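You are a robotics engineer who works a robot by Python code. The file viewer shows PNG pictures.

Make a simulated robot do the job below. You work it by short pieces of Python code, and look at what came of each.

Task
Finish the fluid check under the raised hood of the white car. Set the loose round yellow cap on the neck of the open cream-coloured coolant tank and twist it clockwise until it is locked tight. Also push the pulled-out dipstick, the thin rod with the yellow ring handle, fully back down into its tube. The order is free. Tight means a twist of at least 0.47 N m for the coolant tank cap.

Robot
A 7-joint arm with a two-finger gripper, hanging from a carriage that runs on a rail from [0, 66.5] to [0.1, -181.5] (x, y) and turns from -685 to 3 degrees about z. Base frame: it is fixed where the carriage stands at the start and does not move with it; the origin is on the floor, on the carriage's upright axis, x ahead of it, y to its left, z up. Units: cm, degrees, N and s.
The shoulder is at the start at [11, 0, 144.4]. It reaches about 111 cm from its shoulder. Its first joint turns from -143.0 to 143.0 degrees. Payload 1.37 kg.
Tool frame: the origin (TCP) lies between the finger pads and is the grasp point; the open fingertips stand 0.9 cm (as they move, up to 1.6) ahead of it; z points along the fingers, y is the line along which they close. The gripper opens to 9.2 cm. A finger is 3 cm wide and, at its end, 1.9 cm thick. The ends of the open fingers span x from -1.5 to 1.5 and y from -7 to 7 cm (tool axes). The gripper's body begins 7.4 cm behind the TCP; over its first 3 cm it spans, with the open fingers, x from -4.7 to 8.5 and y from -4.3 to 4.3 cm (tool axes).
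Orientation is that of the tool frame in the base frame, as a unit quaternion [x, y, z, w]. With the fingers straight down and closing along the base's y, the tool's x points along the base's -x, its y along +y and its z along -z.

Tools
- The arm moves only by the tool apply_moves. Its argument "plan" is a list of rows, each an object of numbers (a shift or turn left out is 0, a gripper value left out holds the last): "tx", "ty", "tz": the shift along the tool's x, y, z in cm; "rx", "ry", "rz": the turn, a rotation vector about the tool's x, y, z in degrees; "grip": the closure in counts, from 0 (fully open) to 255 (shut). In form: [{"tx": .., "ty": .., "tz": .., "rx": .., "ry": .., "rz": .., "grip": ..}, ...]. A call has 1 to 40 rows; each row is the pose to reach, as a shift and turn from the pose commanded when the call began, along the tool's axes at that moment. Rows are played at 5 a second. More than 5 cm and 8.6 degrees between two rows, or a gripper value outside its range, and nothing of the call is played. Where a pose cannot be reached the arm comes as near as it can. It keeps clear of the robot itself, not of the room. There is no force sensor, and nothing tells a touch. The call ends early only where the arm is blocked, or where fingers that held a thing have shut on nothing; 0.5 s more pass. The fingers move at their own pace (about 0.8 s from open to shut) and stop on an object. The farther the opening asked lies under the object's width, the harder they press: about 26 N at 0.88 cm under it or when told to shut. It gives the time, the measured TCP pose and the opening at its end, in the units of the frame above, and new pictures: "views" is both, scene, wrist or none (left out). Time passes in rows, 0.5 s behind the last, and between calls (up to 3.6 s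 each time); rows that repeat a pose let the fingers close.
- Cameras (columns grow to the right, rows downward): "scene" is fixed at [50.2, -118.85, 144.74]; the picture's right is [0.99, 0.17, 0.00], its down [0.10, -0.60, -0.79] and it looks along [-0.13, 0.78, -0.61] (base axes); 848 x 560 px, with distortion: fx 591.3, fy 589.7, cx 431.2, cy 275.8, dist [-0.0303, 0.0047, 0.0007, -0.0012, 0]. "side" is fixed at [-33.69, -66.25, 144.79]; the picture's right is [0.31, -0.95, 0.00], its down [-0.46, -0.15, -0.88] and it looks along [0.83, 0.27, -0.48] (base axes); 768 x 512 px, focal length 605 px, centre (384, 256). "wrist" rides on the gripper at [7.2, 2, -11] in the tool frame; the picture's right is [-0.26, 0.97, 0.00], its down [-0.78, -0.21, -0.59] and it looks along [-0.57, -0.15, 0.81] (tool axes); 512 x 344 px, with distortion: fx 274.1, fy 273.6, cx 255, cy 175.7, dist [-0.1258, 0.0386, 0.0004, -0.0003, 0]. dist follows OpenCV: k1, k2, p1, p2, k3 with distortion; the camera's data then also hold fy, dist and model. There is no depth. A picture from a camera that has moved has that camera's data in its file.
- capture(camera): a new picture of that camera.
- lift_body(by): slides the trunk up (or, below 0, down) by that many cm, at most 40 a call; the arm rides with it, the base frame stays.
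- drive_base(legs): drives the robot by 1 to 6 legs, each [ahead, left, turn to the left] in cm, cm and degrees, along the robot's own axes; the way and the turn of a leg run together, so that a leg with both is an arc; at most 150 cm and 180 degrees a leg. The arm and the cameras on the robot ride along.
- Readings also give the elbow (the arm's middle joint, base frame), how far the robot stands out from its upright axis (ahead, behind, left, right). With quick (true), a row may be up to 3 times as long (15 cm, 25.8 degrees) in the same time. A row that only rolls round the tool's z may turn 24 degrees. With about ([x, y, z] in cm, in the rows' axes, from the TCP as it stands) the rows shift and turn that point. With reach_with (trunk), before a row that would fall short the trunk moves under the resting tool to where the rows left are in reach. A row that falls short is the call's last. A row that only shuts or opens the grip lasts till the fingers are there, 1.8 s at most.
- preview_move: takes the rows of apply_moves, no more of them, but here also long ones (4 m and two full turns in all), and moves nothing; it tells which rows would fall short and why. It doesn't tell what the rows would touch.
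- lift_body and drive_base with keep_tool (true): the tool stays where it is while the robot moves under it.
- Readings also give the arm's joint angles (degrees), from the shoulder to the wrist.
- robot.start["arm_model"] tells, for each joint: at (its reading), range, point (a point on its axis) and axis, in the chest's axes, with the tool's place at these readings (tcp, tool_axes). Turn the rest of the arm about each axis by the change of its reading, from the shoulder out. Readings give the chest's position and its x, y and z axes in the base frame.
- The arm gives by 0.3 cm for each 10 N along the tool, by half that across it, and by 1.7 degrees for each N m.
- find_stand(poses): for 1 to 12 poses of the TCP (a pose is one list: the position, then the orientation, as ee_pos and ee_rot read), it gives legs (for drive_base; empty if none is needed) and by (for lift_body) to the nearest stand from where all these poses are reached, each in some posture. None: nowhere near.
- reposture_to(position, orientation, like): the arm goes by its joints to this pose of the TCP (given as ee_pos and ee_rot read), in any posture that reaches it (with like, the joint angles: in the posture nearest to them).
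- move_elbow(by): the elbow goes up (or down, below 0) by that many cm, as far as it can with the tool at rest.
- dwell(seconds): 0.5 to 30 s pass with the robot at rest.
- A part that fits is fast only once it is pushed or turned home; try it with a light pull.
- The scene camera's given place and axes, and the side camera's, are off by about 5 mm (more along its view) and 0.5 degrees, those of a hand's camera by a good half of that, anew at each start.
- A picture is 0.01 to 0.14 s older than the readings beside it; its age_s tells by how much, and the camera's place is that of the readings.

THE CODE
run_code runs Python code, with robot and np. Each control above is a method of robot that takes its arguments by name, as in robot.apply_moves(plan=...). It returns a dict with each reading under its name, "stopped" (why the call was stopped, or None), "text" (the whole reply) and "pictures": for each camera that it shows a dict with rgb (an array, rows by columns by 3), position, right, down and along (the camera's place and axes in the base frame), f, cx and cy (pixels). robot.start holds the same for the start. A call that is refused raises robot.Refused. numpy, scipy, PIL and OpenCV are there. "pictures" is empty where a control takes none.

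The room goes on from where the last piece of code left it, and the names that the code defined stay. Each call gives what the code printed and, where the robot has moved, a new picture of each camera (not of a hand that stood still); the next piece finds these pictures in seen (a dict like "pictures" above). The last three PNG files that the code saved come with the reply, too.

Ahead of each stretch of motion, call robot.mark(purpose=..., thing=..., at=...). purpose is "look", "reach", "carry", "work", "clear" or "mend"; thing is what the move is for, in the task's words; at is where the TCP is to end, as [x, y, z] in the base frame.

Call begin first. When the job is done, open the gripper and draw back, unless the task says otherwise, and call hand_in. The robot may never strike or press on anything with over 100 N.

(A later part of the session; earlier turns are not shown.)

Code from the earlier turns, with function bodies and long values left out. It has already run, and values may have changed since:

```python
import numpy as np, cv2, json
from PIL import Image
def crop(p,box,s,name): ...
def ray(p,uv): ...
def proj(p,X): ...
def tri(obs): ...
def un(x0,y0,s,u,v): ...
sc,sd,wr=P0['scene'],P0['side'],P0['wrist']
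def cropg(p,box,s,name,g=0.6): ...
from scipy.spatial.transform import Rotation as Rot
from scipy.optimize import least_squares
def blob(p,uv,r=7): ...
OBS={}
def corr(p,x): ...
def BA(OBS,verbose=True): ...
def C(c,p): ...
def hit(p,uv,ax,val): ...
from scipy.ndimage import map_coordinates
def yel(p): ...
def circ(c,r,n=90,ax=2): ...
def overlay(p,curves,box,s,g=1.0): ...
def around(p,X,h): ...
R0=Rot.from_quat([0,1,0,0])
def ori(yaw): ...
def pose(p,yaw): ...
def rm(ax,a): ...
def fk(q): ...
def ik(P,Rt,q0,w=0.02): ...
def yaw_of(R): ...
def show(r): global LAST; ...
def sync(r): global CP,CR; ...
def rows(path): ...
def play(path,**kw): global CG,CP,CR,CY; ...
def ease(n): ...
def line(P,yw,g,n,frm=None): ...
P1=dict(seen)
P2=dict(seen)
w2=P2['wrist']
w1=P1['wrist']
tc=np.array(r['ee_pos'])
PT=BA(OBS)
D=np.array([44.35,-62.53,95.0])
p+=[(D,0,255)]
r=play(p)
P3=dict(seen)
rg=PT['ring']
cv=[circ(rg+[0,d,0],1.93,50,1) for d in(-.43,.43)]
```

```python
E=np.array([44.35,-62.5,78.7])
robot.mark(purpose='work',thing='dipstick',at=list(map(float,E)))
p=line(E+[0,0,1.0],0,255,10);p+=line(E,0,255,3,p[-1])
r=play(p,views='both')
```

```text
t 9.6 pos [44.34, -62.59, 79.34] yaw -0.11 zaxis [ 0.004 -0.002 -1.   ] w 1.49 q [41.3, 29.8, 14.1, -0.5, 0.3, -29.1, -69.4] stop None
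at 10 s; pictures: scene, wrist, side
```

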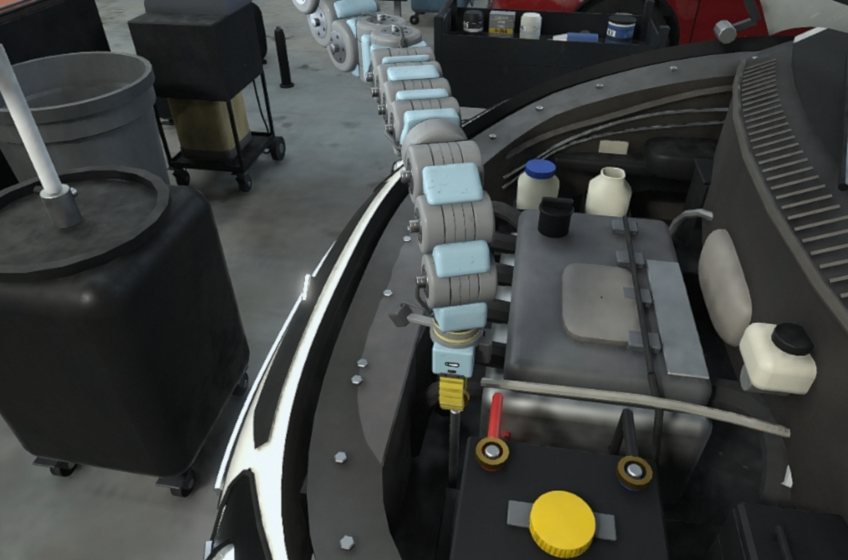

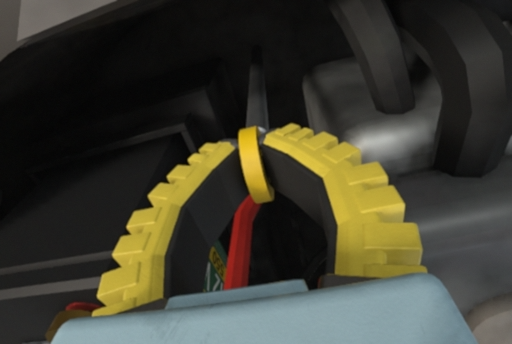

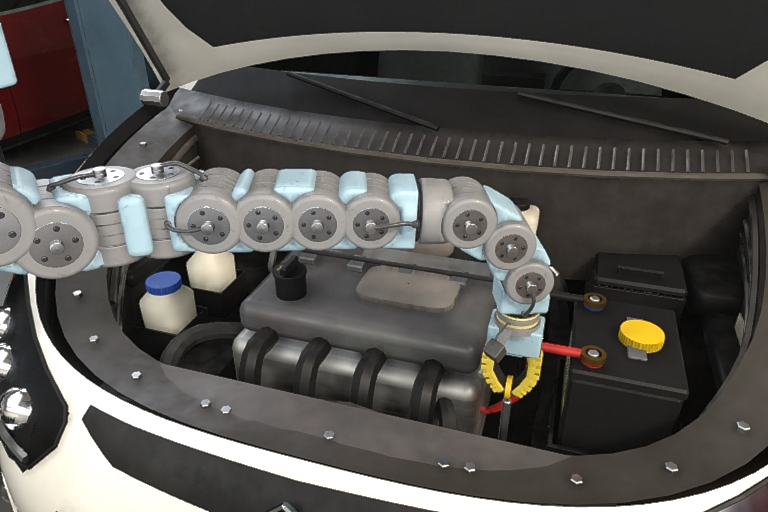

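```python
P4=dict(seen);rg=PT['tube']+[0,0,1.93];cv=[circ(rg+[0,d,0],1.93,50,1) for d in(-.43,.43)]
Image.fromarray(overlay(C('wrist',P4['wrist']),cv,(190,50,330,230),6,.7)).save('a.png')
Image.fromarray(np.hstack([overlay(C(c,P4[c]),cv,around(C(c,P4[c]),rg+[0,0,1],36),10,.7) for c in('scene','side')])).save('c.png')
```

```text
at 10 s; pictures: a.png, c.png
```

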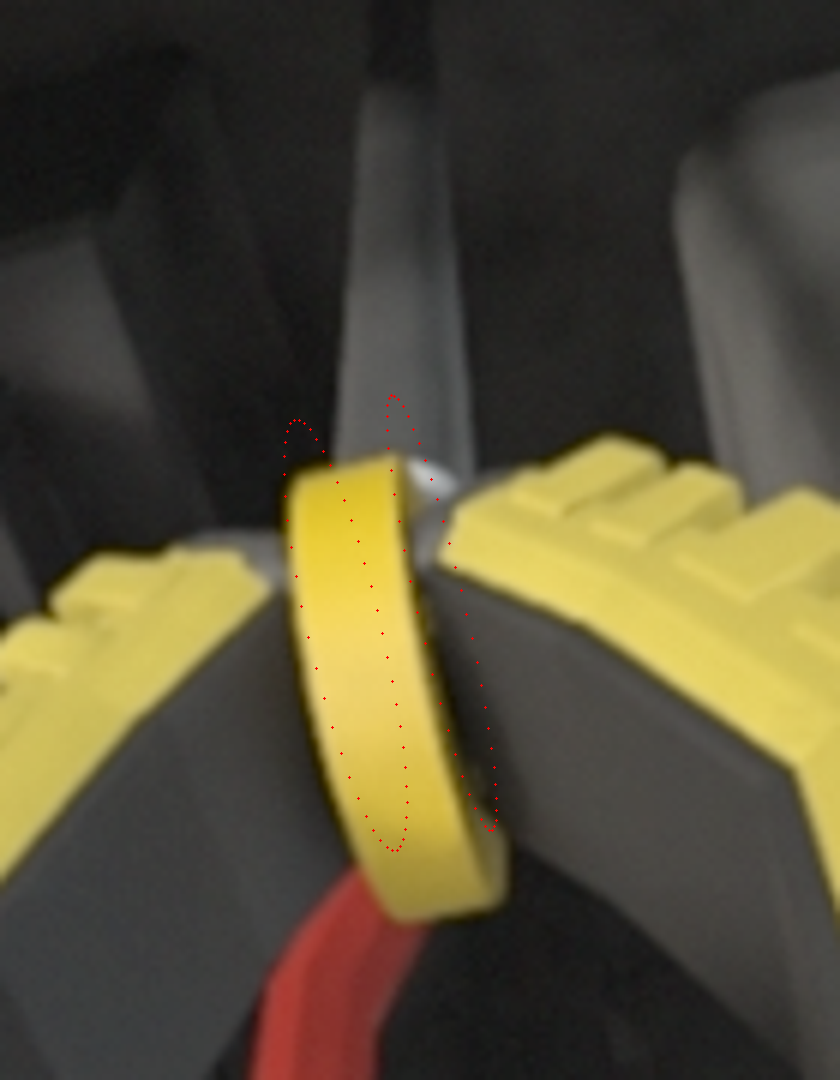

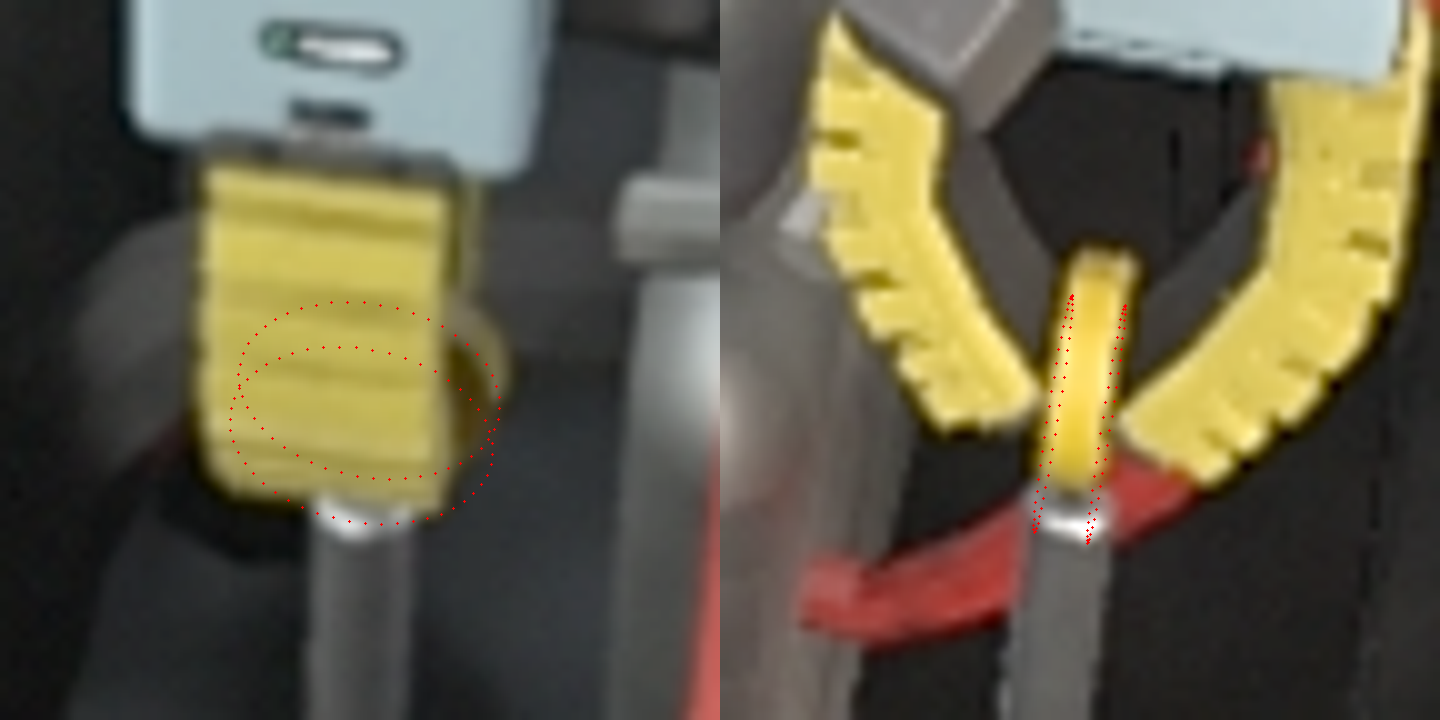

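```python
E2=E-[0,0,0.8]
robot.mark(purpose='work',thing='dipstick',at=list(map(float,E2)))
r=play(line(E2,0,255,3),views='both')
```

```text
t 10.6 pos [44.4, -62.43, 78.55] yaw 0.0 zaxis [ 0.002 -0.004 -1.   ] w 1.55 q [42.3, 29.4, 13.4, -0.3, 0.8, -29.0, -69.1] stop None
at 11 s; pictures: scene, wrist, side
```

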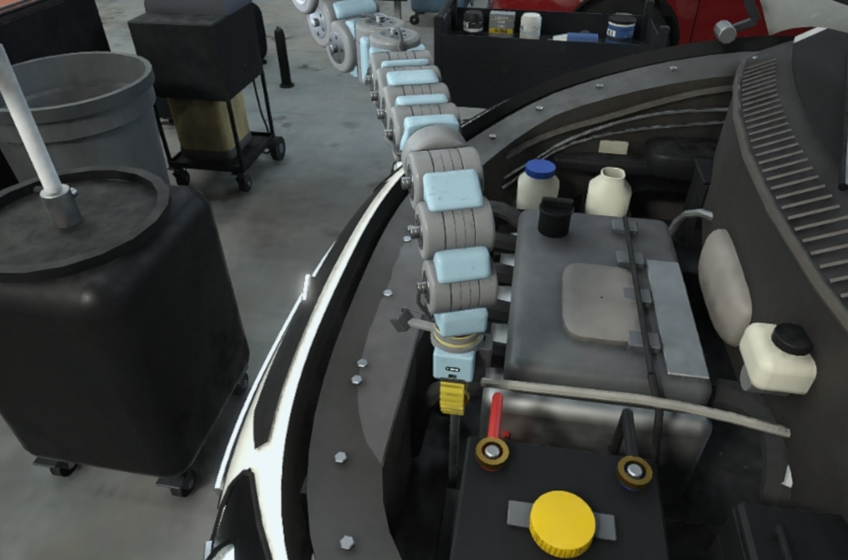

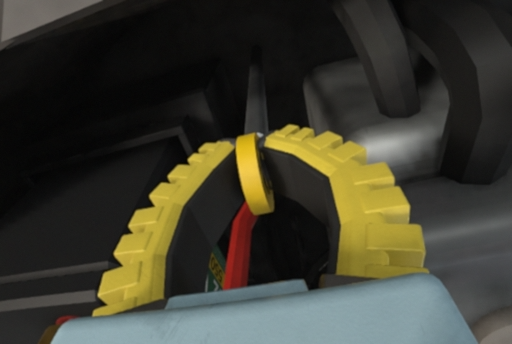

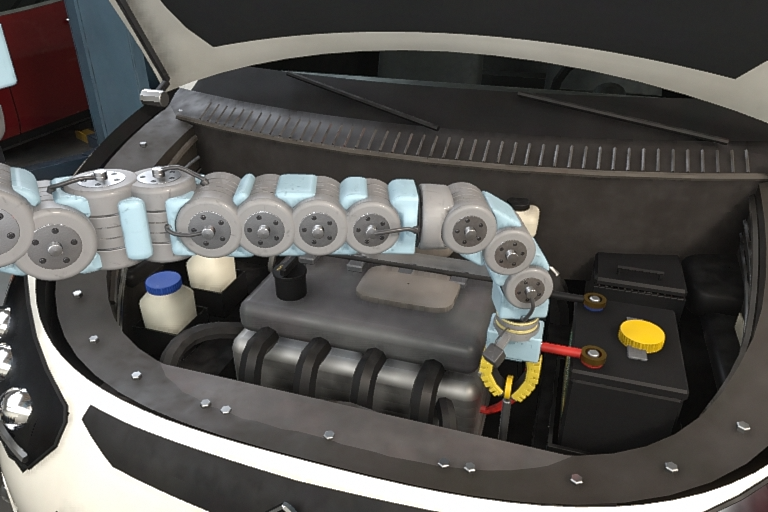

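```python
P5=dict(seen)
Image.fromarray(overlay(C('wrist',P5['wrist']),cv,(190,50,330,230),6,.7)).save('a.png')
Image.fromarray(np.hstack([overlay(C('side',P['side']),cv,around(C('side',P['side']),rg+[0,0,1],30),12,.7) for P in(P4,P5)])).save('c.png')
```

```text
at 11 s; pictures: a.png, c.png
```

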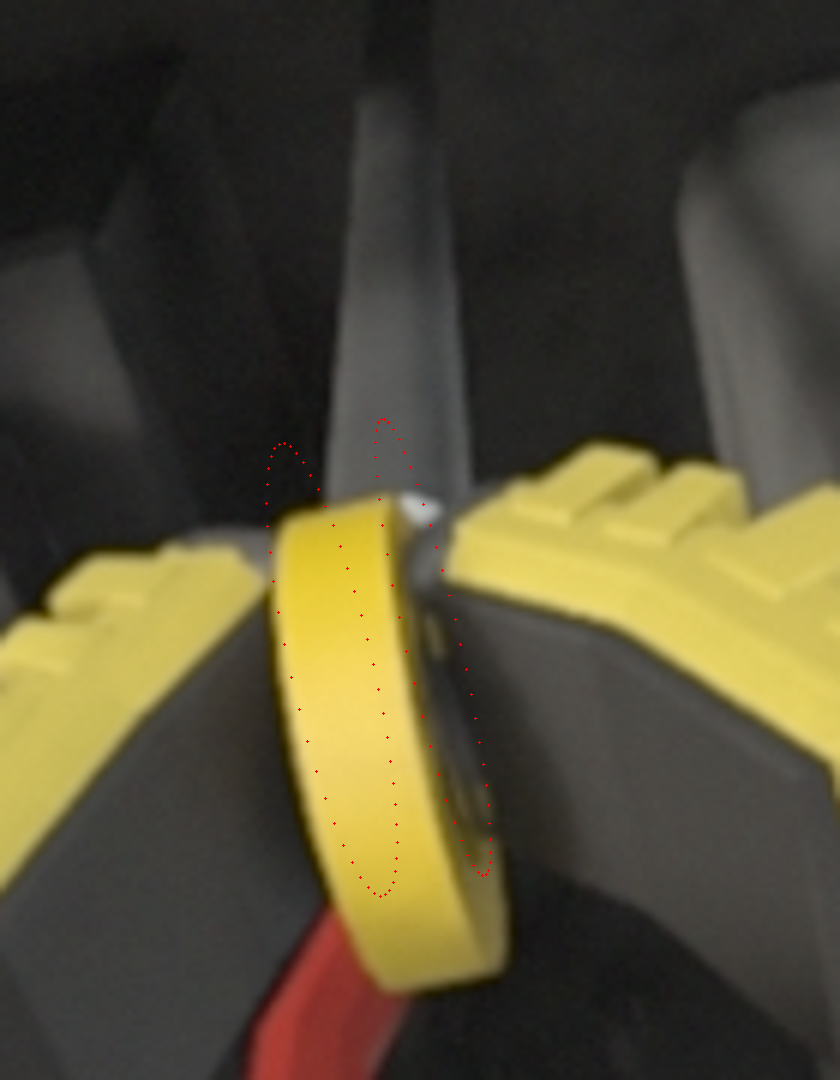

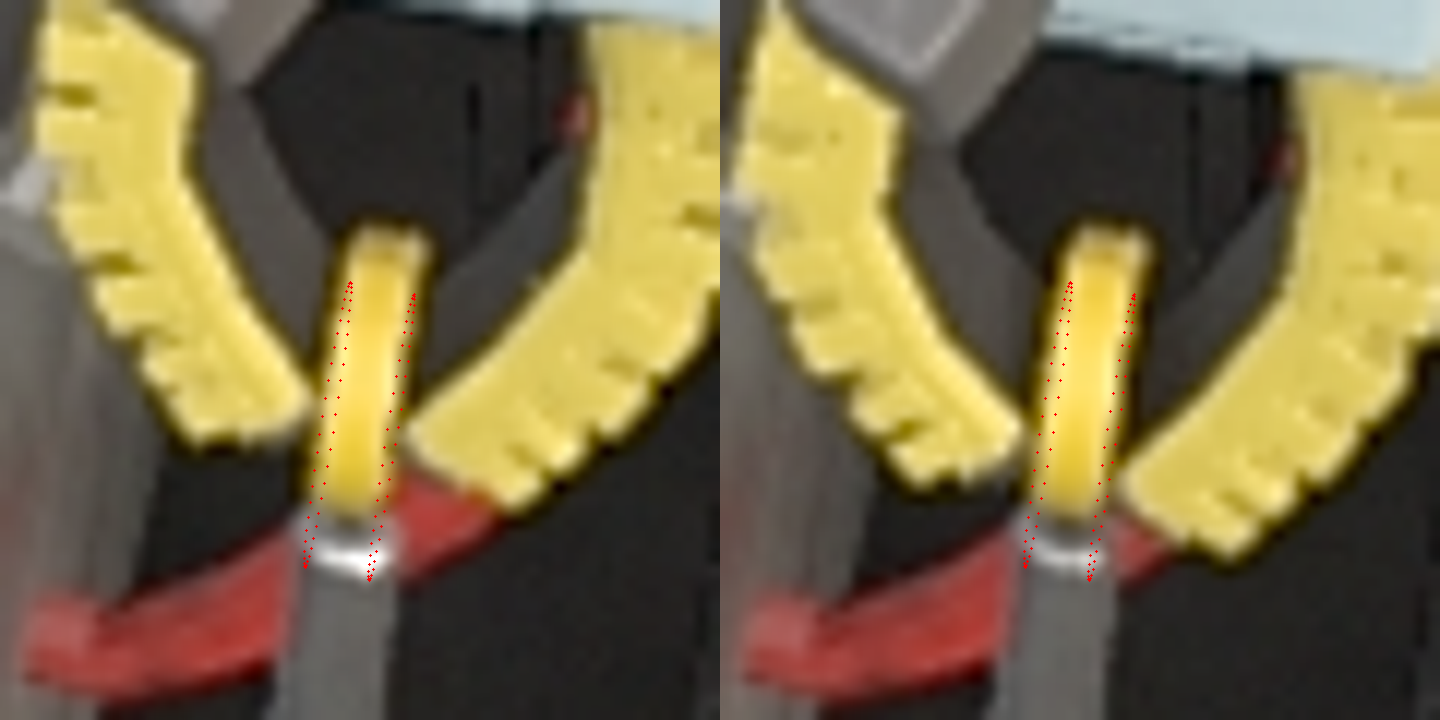

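```python
from scipy.interpolate import CubicSpline
def bez(ctrl,n):
    ctrl=np.array(ctrl,float);t=np.linspace(0,1,400)[:,None,None];c=np.repeat(ctrl[None],400,0)
    while c.shape[1]>1: c=c[:,:-1]*(1-t)+c[:,1:]*t
    c=c[:,0];L=np.r_[0,np.cumsum(np.linalg.norm(np.diff(c,axis=0),axis=1))]
    return np.array([[np.interp(s*L[-1],L,c[:,k]) for k in range(3)] for s in ease(n)])
U=E2+[0,0,0.7];G=np.array([59.0,-52.0,90.5])
pts=bez([U,U+[0,0,11],U+[0,0,13],G],10)
p=[(U,0,255),(U,0,150)]+[(x,0,150 if x[2]<86 else 0) for x in pts]
print(pts.round(1));pv=robot.preview_move(plan=rows(p));print(pv['text'])
if 'every row' in pv['text']:
    robot.mark(purpose='clear',thing='dipstick',at=list(map(float,G)))
    r=play(p)
```

```text
[[ 44.4 -62.5  80. ]
 [ 44.4 -62.5  82.2]
 [ 44.6 -62.4  85.1]
 [ 45.5 -61.7  88.3]
 [ 48.  -59.9  90.1]
 [ 51.  -57.8  90.7]
 [ 53.7 -55.8  90.8]
 [ 56.1 -54.1  90.7]
 [ 57.9 -52.8  90.6]
 [ 59.  -52.   90.5]]
every row is in reach
t 13.8 pos [58.97, -52.0, 90.34] yaw -0.0 zaxis [-0.004 -0.002 -1.   ] w 9.18 q [21.5, 32.4, 17.4, 0.9, -4.4, -33.2, -56.7] stop None
at 14 s; pictures: scene, wrist, side
```

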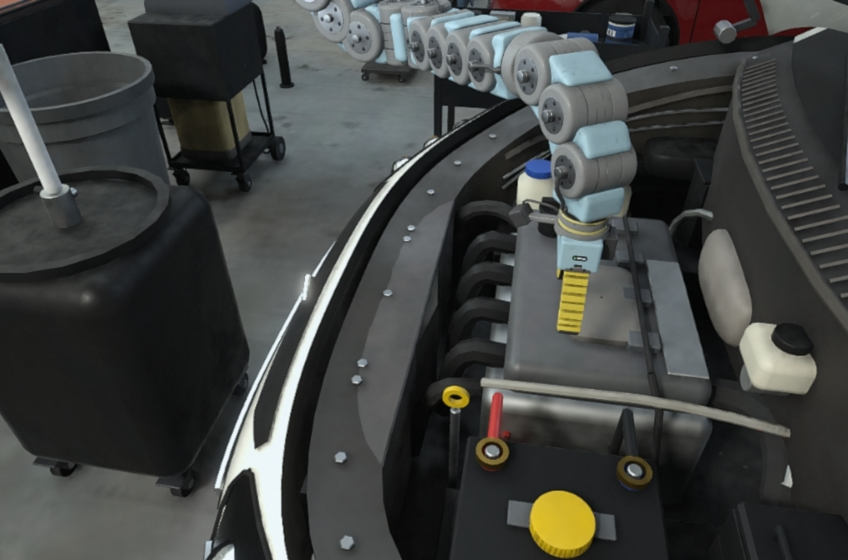

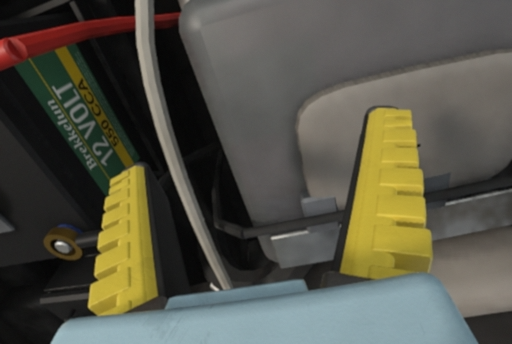

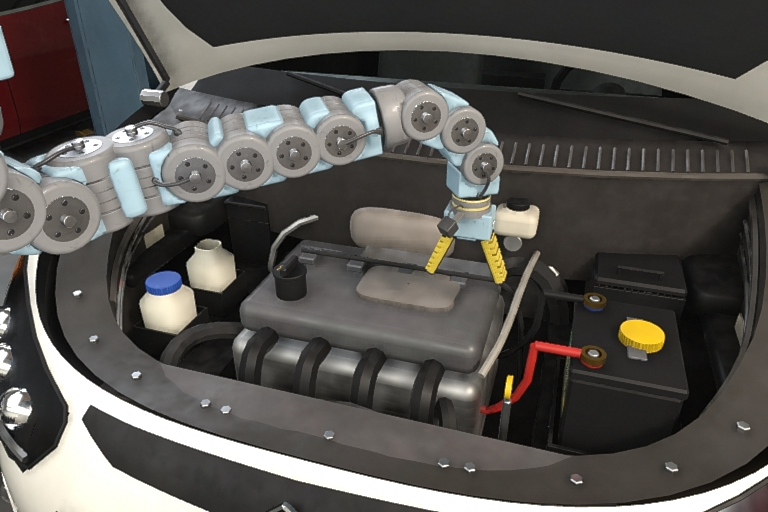

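```python
P6=dict(seen)
rg=PT['tube']+[0,0,2.75];cv=[circ(rg+[0,d,0],1.93,50,1) for d in(-.43,.43)]
Image.fromarray(np.hstack([overlay(C(c,P[c]),cv,around(C(c,P[c]),rg+[0,0,-1],25),11,.7) for c,P in(('side',P5),('side',P6),('scene',P6))])).save('c.png')
```

```text
at 14 s; pictures: c.png
```

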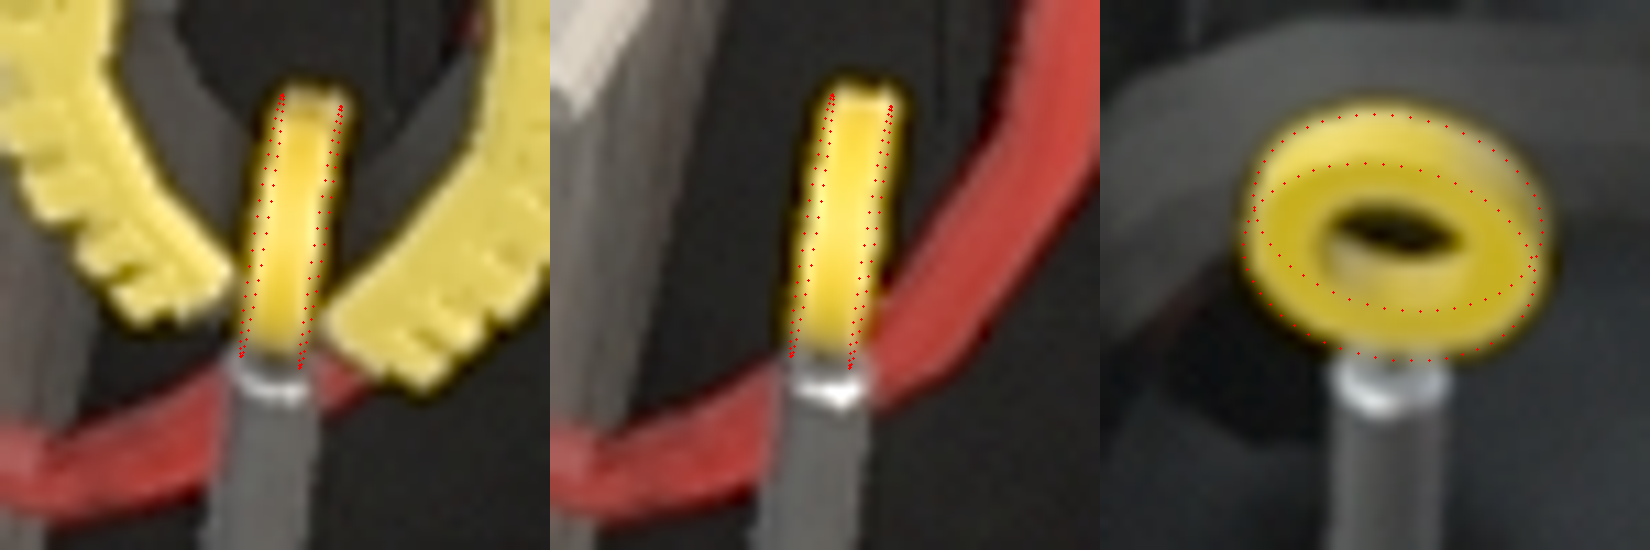

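```python
robot.mark(purpose='reach',thing='loose round yellow cap',at=[59.0,-82.5,84.2])
r=robot.drive_base(legs=[[0,-30.5,0]]);show(r);print(r['text'])
```

```text
t 16.1 pos [58.81, -82.59, 90.42] yaw -0.11 zaxis [-0.002 -0.002 -1.   ] w 9.18 q [21.5, 32.4, 17.4, 0.8, -4.3, -33.1, -56.8] stop None
time_s: 16.1
ee_pos: [58.81, -82.59, 90.42]
ee_rot: [0.001, 1.0, -0.001, -0.001]
grip_width: 9.18
joint angles: [21.5, 32.4, 17.4, 0.8, -4.3, -33.1, -56.8]
elbow: [46.59, -63.4, 118.23]
trunk travel left (down, up): [-13.3, 44.8]
robot x, y, heading: [0.37, -30.51, -0.2]
stands out: [65.6, 14.0, 10.0, 59.0]
chest position: [-0.05, -30.6, 121.6]
chest axes: [[1.0, -0.0017, 0.0], [0.0017, 1.0, -0.0001], [0.0, 0.0001, 1.0]]
at 16 s; pictures: scene, wrist, side
```

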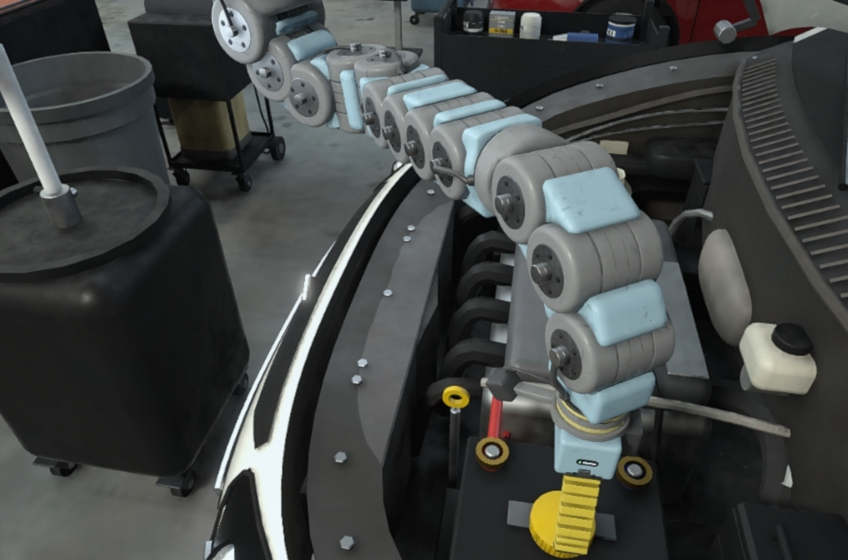

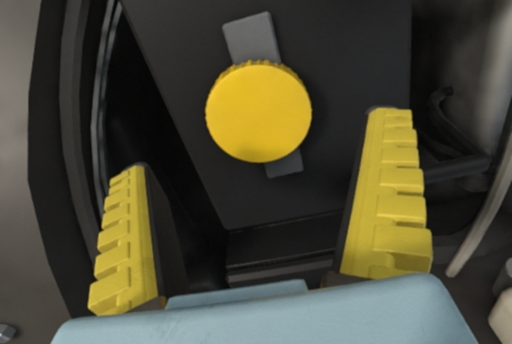

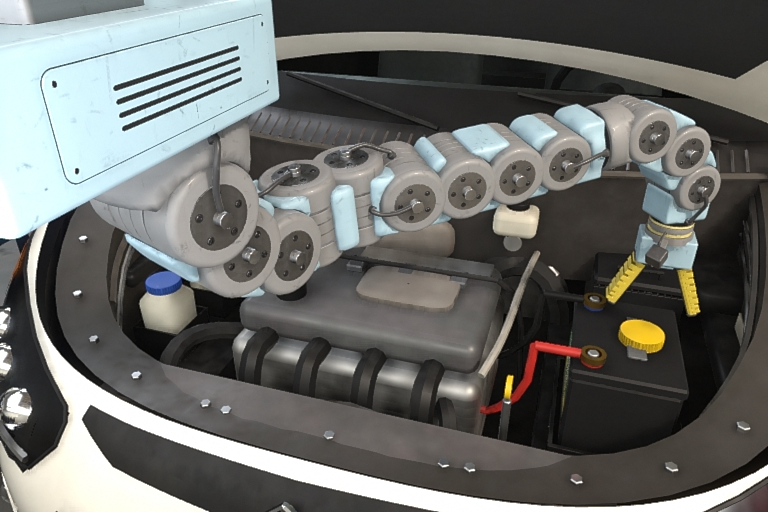

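```python
P7=dict(seen);w7=robot.capture(camera='wrist')['pictures']['wrist']
cap=PT['cap'];cv=[circ(cap,3.5),circ(cap-[0,0,1.6],3.5),np.array(list(PT.values()))]
Image.fromarray(overlay(C('wrist',w7),cv,(130,30,430,310),4,.8)).save('a.png')
Image.fromarray(overlay(C('wrist',P6['wrist']),cv,(0,0,512,344),3,.8)).save('b.png')
```

```text
Traceback (most recent call last):
  File "code19", line 4, in <module>
    Image.fromarray(overlay(C('wrist',w7),cv,(130,30,430,310),4,.8)).save('a.png')
                    ~~~~~~~^^^^^^^^^^^^^^^^^^^^^^^^^^^^^^^^^^^^^^^^
  File "code5", line 25, in overlay
    cv2.circle(im,(int(round((u+.5-box[0])*s)),int(round((v+.5-box[1])*s))),1,(255,0,0),-1)
    ~~~~~~~~~~^^^^^^^^^^^^^^^^^^^^^^^^^^^^^^^^^^^^^^^^^^^^^^^^^^^^^^^^^^^^^^^^^^^^^^^^^^^^^
cv2.error: OpenCV(4.12.0) :-1: error: (-5:Bad argument) in function 'circle'
> Overload resolution failed:
>  - Can't parse 'center'. Sequence item with index 0 has a wrong type
>  - Can't parse 'center'. Sequence item with index 0 has a wrong type
at 16 s; pictures: none, as the robot has not moved
```

```python
def overlay(p,curves,box,s,g=1.0):
    a=(255*(p['rgb']/255.)**g).astype(np.uint8)
    im=Image.fromarray(a).crop(box); im=np.array(im.resize((int(im.width*s),int(im.height*s)),Image.BICUBIC))
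    for X in curves:
        for u,v in proj(p,X):
            if abs(u)<2000 and abs(v)<2000: cv2.circle(im,(int(round((u+.5-box[0])*s)),int(round((v+.5-box[1])*s))),1,(255,0,0),-1)
    return im
def edges(p,c,r0,r1,n=120,F=None):
    Y=yel(p) if F is None else F;out=[]
    for a in np.linspace(0,2*np.pi,n,endpoint=False):
        rr=np.arange(r0,r1,.25);u=c[0]+rr*np.cos(a);v=c[1]+rr*np.sin(a)
        y=map_coordinates(Y,[v,u],order=3);g=-np.gradient(y);i=np.argmax(g);out.append((u[i],v[i]))
    return np.array(out)
def sil(p,c,r,h,E,n=None):
    Rm=Rot.from_rotvec(n if n is not None else [0,0,0])
    X=np.r_[Rm.apply(circ([0,0,0],r,240)),Rm.apply(circ([0,0,-h],r,240))]+c
    H=cv2.convexHull(proj(p,X).astype(np.float32))
    return np.array([cv2.pointPolygonTest(H,(float(u),float(v)),True) for u,v in E])
q7=C('wrist',w7);E7=edges(q7,(258,111),40,62)
s=least_squares(lambda x:sil(q7,x,3.5,1.6,E7),cap,loss='cauchy',f_scale=.5,diff_step=1e-4);print(s.x,np.median(np.abs(s.fun)),cap)
s2=least_squares(lambda x:sil(q7,np.r_[x[:2],cap[2]],x[2],1.6,E7),np.r_[cap[:2],3.5],loss='cauchy',f_scale=.5,diff_step=1e-4);print(s2.x)
Image.fromarray(overlay(q7,cv,(130,0,430,280),4,.8)).save('a.png')
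Image.fromarray(overlay(C('wrist',P6['wrist']),cv,(0,0,512,344),3,.8)).save('b.png')
```

```text
[ 58.96687563 -82.33651982  84.63291512] 0.1664306757130239 [ 59.02018544 -82.47609015  84.17881634]
[ 59.16020058 -82.3830638    3.59582396]
at 16 s; pictures: a.png, b.png
```

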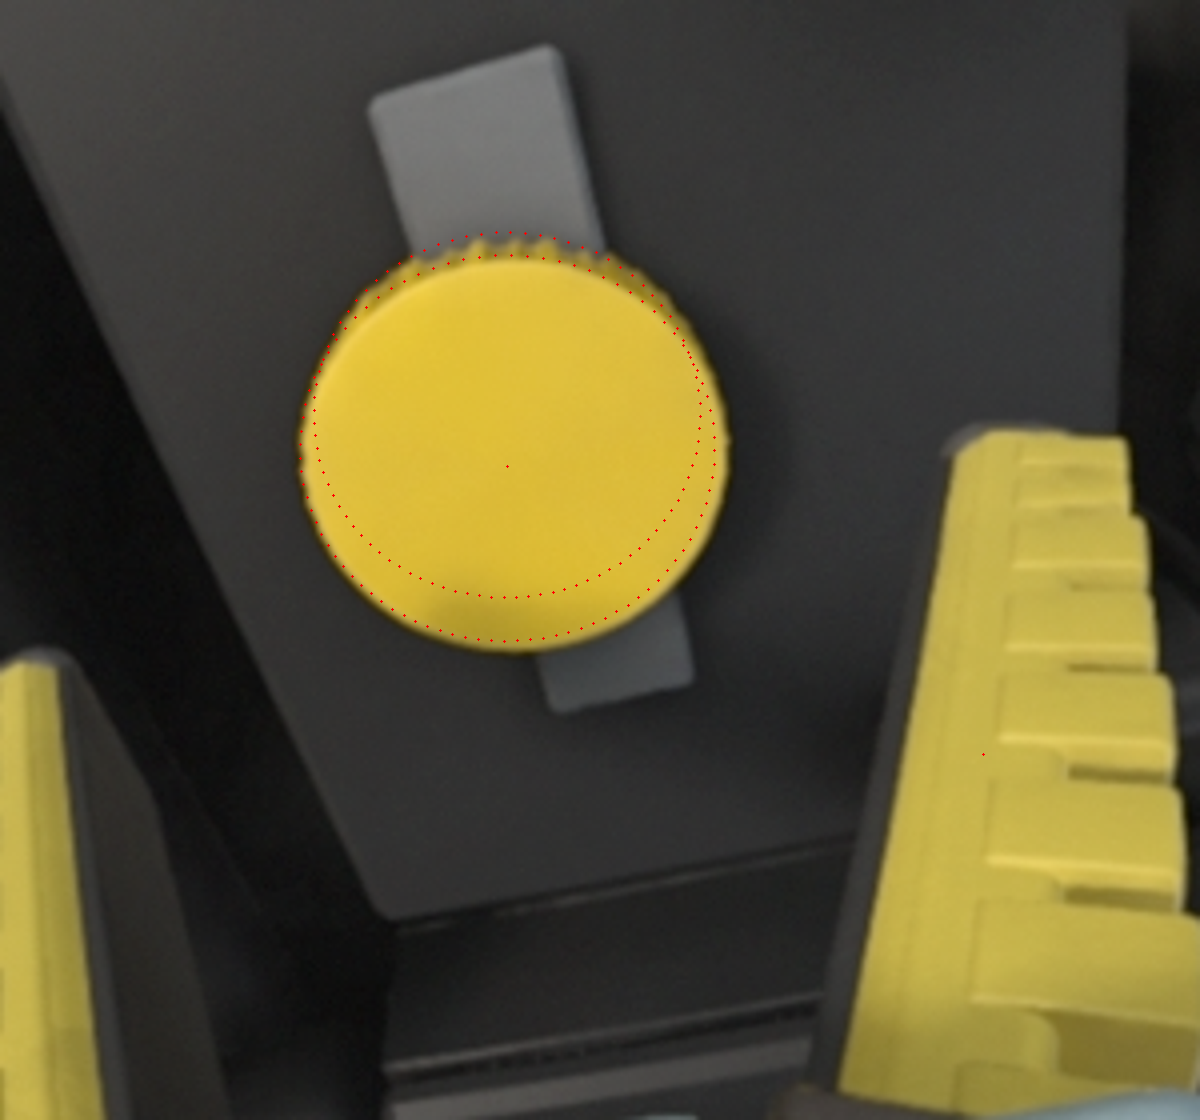

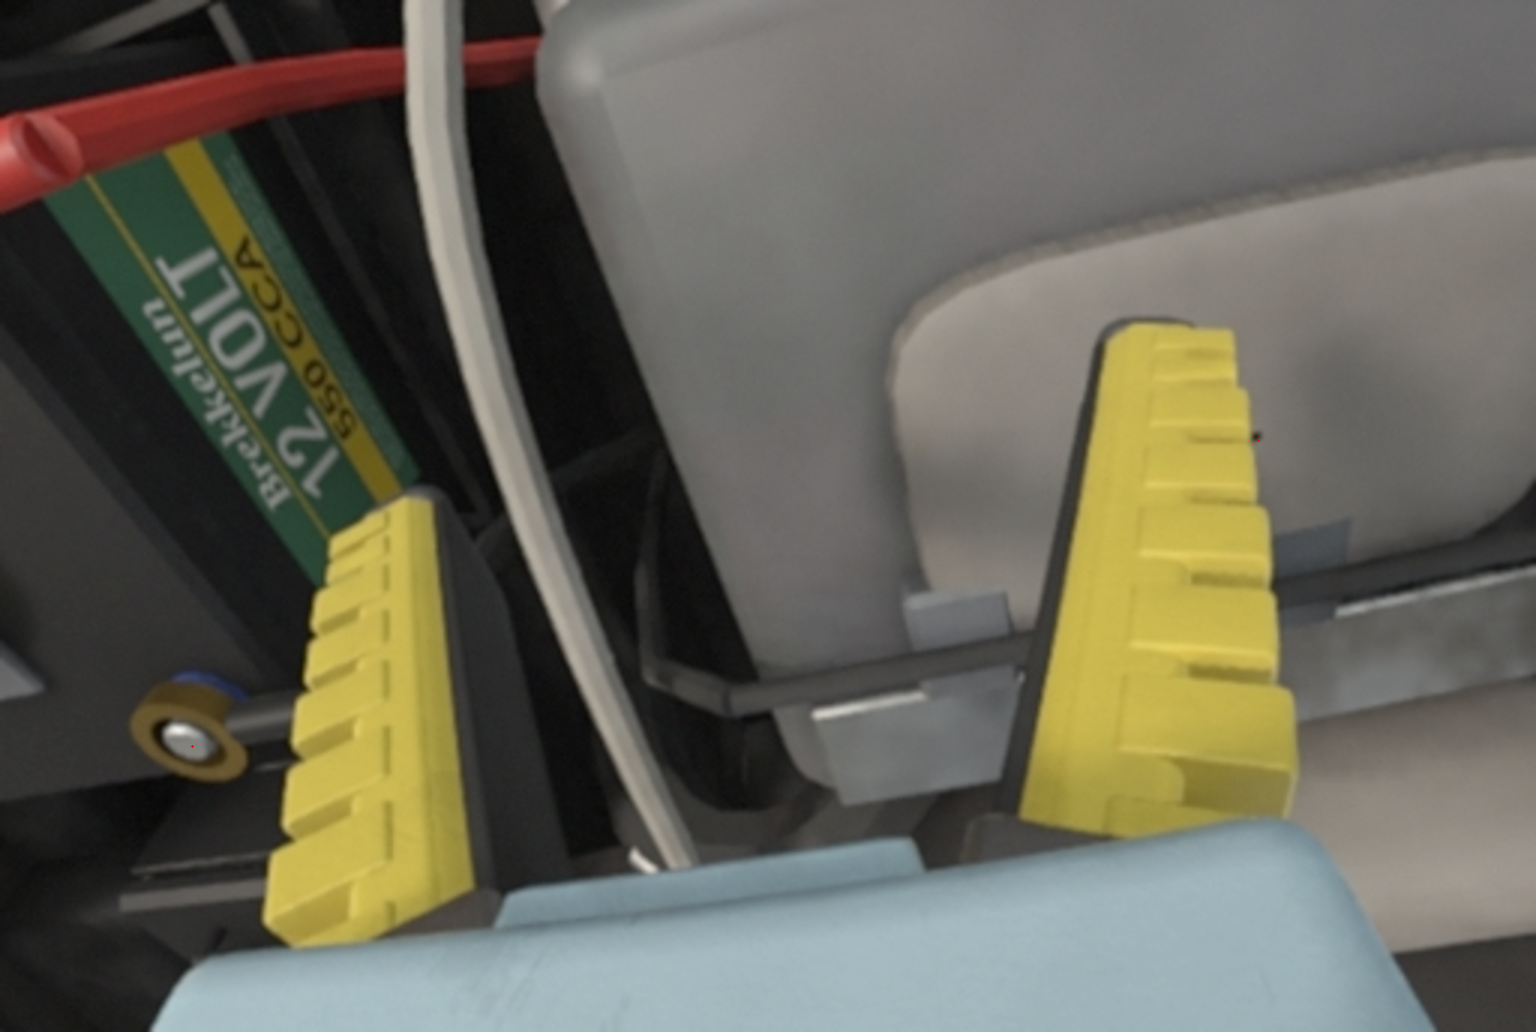

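```python
CP=np.array(LAST['ee_pos'],float);CR=R0
K=np.array([59.08,-82.40,84.25])
p=line(K,0,15,5)+[(K,0,255)]
pv=robot.preview_move(plan=rows(p));print(pv['text'])
if 'every row' in pv['text']: r=play(p)
```

```text
every row is in reach
t 18.4 pos [59.08, -82.43, 84.33] yaw -0.11 zaxis [-0.    -0.002 -1.   ] w 6.58 q [22.5, 31.1, 16.7, -0.3, -1.9, -30.4, -56.0] stop None
at 18 s; pictures: scene, wrist, side
```

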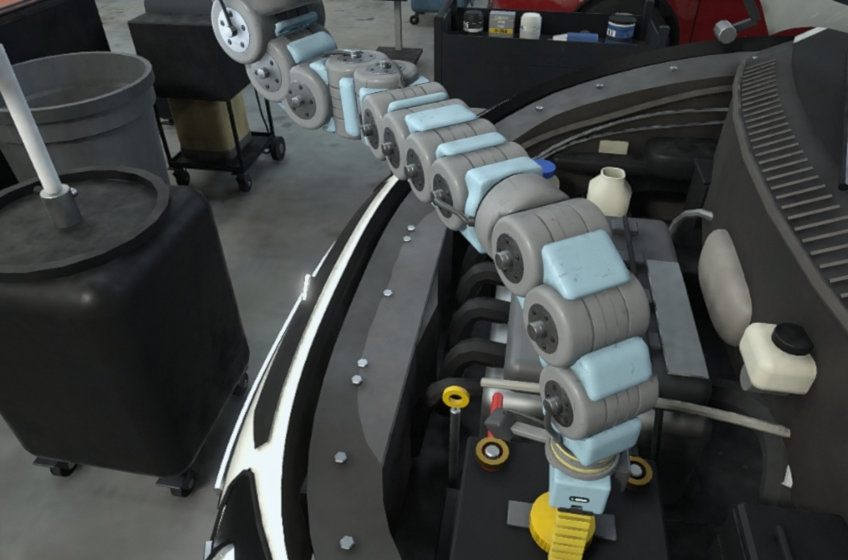

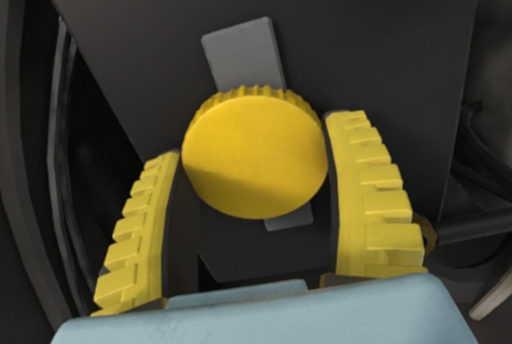

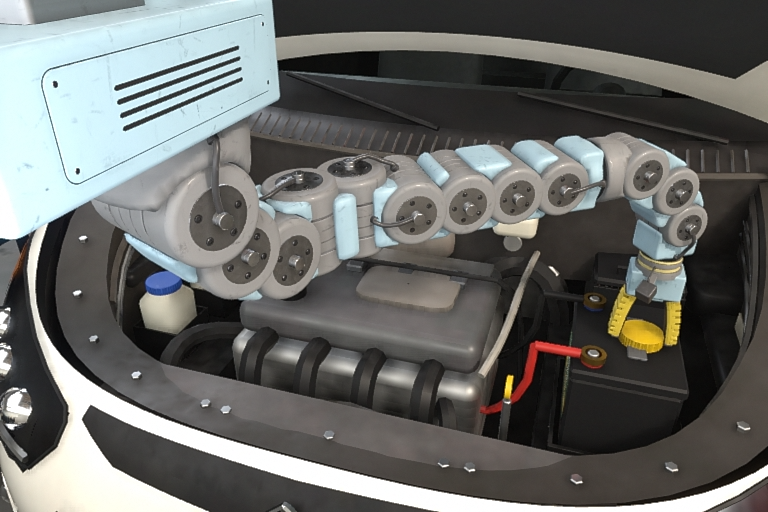

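```python
P8=dict(seen);cap=np.array([59.05,-82.45,84.2]);cv=[circ(cap,3.55),circ(cap-[0,0,1.6],3.55)]
Image.fromarray(overlay(C('wrist',P8['wrist']),cv,(100,50,430,330),4,.9)).save('a.png')
Image.fromarray(np.hstack([overlay(C(c,P8[c]),cv,around(C(c,P8[c]),cap+[0,0,2],50),8) for c in('scene','side')])).save('c.png')
```

```text
at 18 s; pictures: a.png, c.png
```

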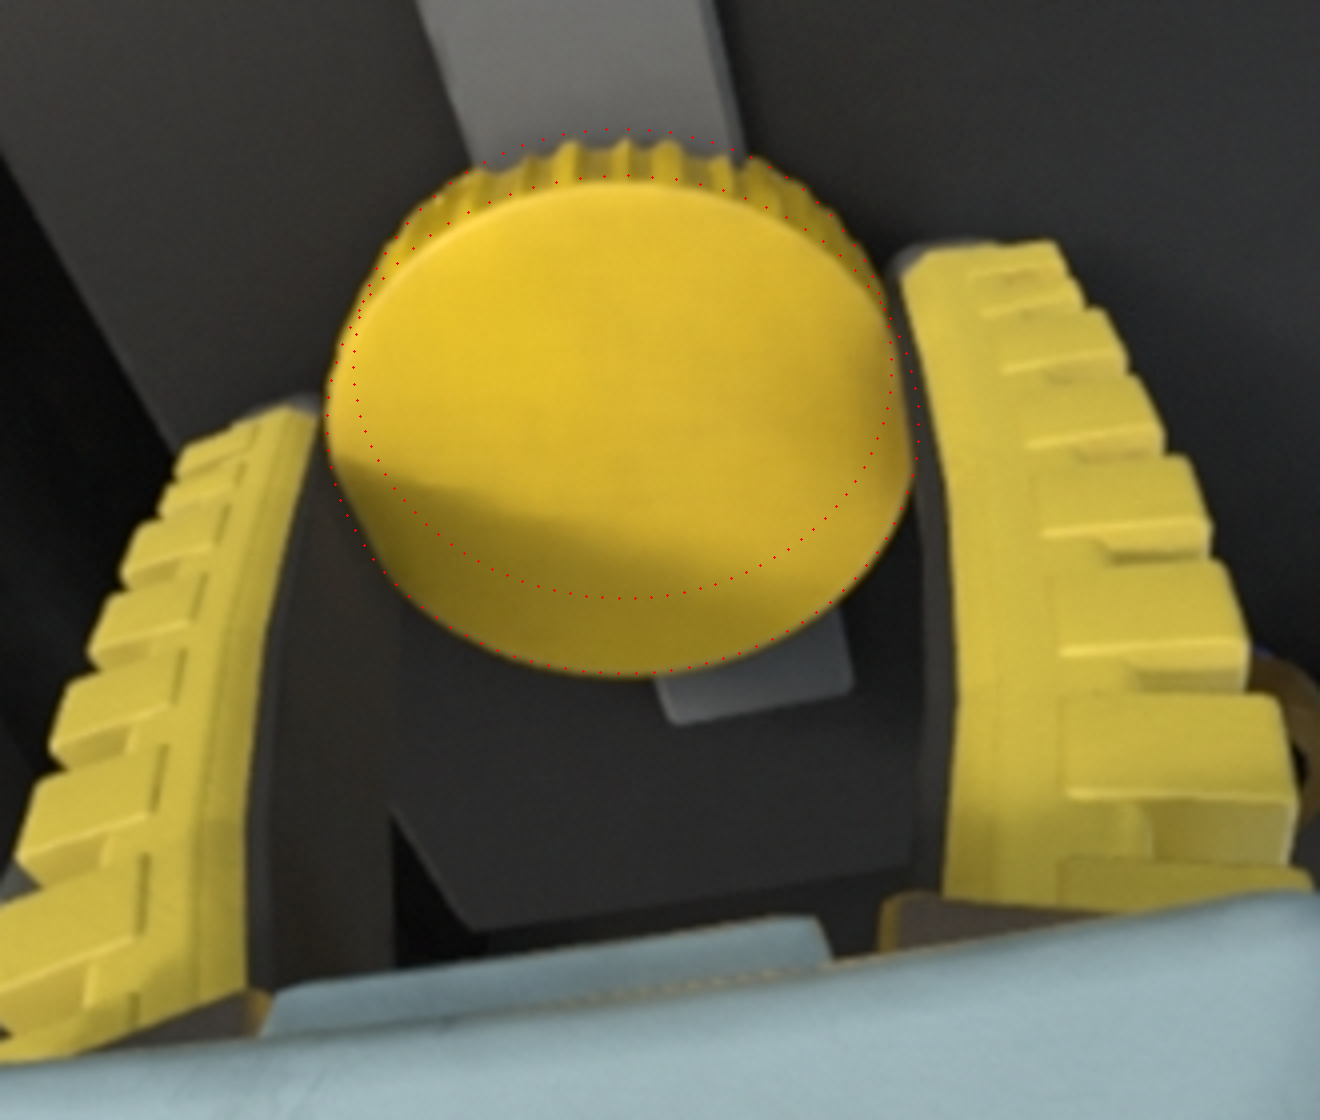

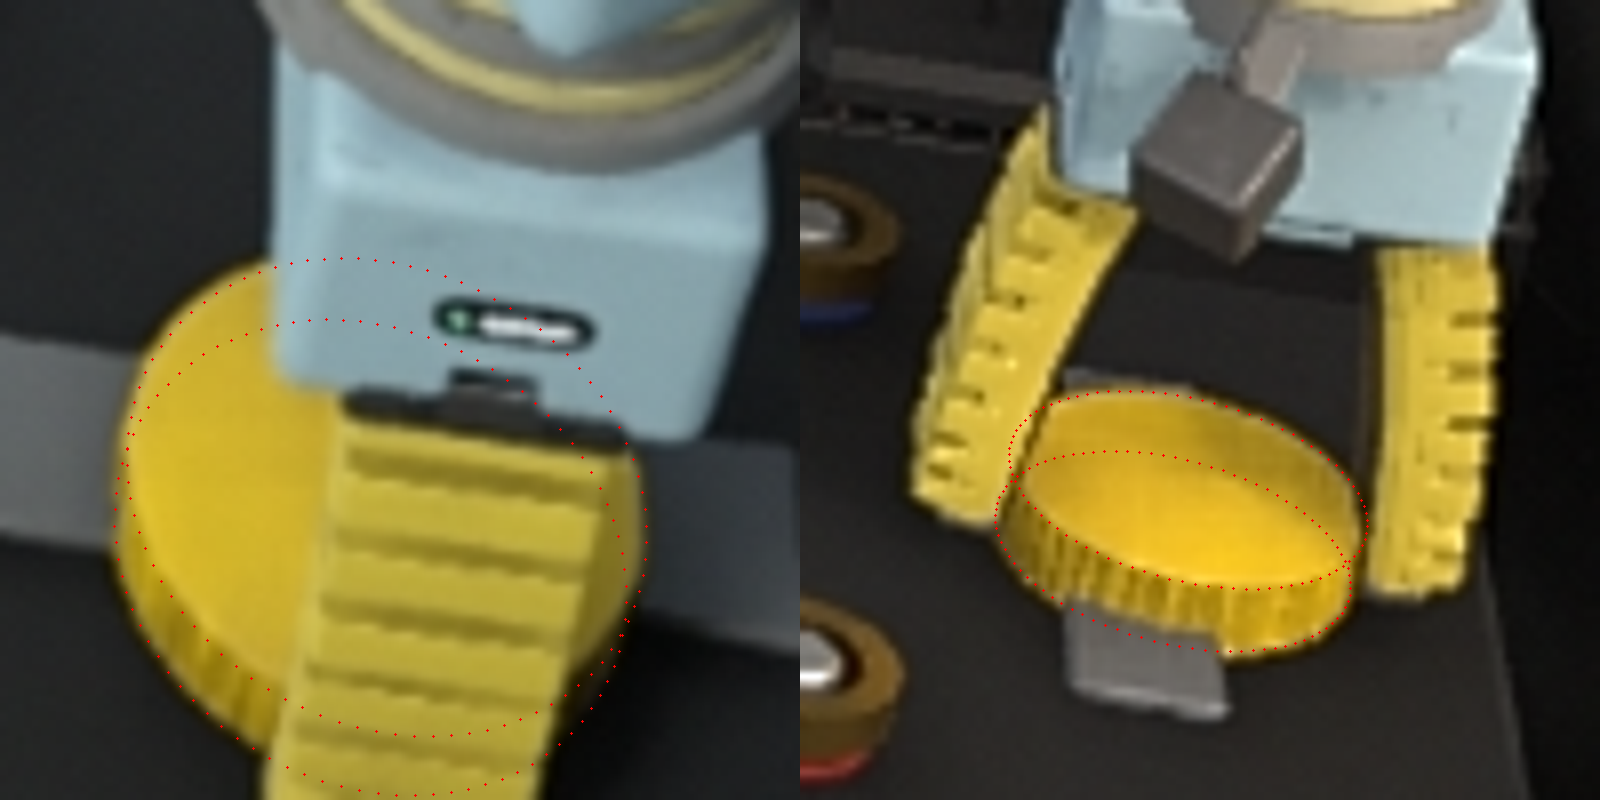

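```python
scc,sdc=C('scene',sc),C('side',sd)
print('oil cap top',tri([(scc,un(500,140,7,405,412)),(sdc,un(130,220,6,955,255))]))
print('hose end',tri([(scc,un(0,0,2,1424,431)),(sdc,un(0,0,2,634,436))]))
print('label',tri([(scc,un(500,140,7,795,52)),(sdc,un(130,220,6,146,97))]))
nk=PT['neck']
ims=[]
for by in (-19,-15):
    P=nk+[0,0,1]-[0,by,121.5];q,e=ik(P,ori(170).as_matrix(),[-60,30,25,2,0,-31,-160]);print(by,q.round(1),e)
    pts=fk(q)[2]+[0,by,121.5];im=sd['rgb'].copy()
    for X in pts[:-1]:
        u,v=proj(sdc,X)[0];cv2.circle(im,(int(u),int(v)),int(605*6/((X-sdc['position'])@sdc['along'])),(255,0,0),1)
    ims.append(im)
Image.fromarray(np.hstack(ims)).save('a.png')
H=np.array([69.3,-3.2,92.0])
up=line(K+[0,0,3.0],0,255,2)
t=np.linspace(0,1,300);sh=np.array([11,-30.5])
a0=np.arctan2(*(K[:2]-sh)[::-1]);a1=np.arctan2(*(H[:2]-sh)[::-1]);r0=np.linalg.norm(K[:2]-sh);r1=np.linalg.norm(H[:2]-sh);print(np.degrees([a0,a1]),r0,r1)
W=np.array([K,K+[0,0.1,3],K+[0.8,2.5,6.8],[63.5,-71,93.3],[70.5,-55,93.5],[75,-33,93.5],[73.3,-15,93],H])
L=np.r_[0,np.cumsum(np.linalg.norm(np.diff(W,axis=0),axis=1))];cs=CubicSpline(L,W)
n=30;ss=ease(n);yw=160*np.clip((np.arange(1,n+1)-3)/(n-3),0,1)
carry=[(cs(s*L[-1]),y,255) for s,y in zip(ss,yw)]
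for P,y,g in carry: print(P.round(1),round(y),round(np.linalg.norm(P[:2]-sh),1))
print(robot.preview_move(plan=rows(carry))['text'])
```

```text
oil cap top (array([ 57.98, -17.55,  87.49]), [0.1, 0.1])
hose end (array([89.72, -9.36, 81.9 ]), [0.32, 0.32])
label (array([73.29, 26.11, 79.21]), [0.05, 0.05])
-19 [ -63.1   29.2   25.2    0.7    1.8  -30.4 -157.2] 1.9295360949599837e-05
-15 [ -66.5   29.1   29.4    0.7    2.4  -30.5 -162.2] 3.699726136547309e-05
[-47.18807229  25.09216942] 70.7481194096352 64.37530582451629
[ 59.  -82.5  85.4] 0 70.8
[ 59.1 -82.4  86.9] 0 70.7
[ 59.2 -81.8  88.6] 0 70.4
[ 59.6 -80.6  90.4] 6 69.8
[ 60.3 -78.8  91.8] 12 69.0
[ 61.2 -76.6  92.7] 18 68.1
[ 62.3 -73.8  93.2] 24 67.1
[ 63.6 -70.8  93.3] 30 66.2
[ 65.  -67.6  93.4] 36 65.5
[ 66.5 -64.4  93.4] 41 65.0
[ 68.  -61.   93.5] 47 64.7
[ 69.5 -57.6  93.5] 53 64.5
[ 70.9 -54.   93.5] 59 64.3
[ 72.1 -50.2  93.5] 65 64.2
[ 73.1 -46.3  93.5] 71 64.1
[ 73.9 -42.4  93.5] 77 64.1
[ 74.5 -38.4  93.5] 83 64.0
[ 74.9 -34.5  93.5] 89 64.0
[ 75.1 -30.6  93.5] 95 64.1
[ 75.  -26.9  93.4] 101 64.1
[ 74.7 -23.4  93.3] 107 64.1
[ 74.3 -20.1  93.2] 113 64.1
[ 73.7 -17.   93.1] 119 64.2
[ 73.1 -14.1  93. ] 124 64.2
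[ 72.4 -11.6  92.8] 130 64.2
[71.7 -9.3 92.6] 136 64.3
[71.  -7.3 92.4] 142 64.3
[70.3 -5.7 92.3] 148 64.3
[69.8 -4.3 92.1] 154 64.4
[69.3 -3.2 92. ] 160 64.4
every row is in reach
at 18 s; pictures: scene, wrist, side, a.png
```

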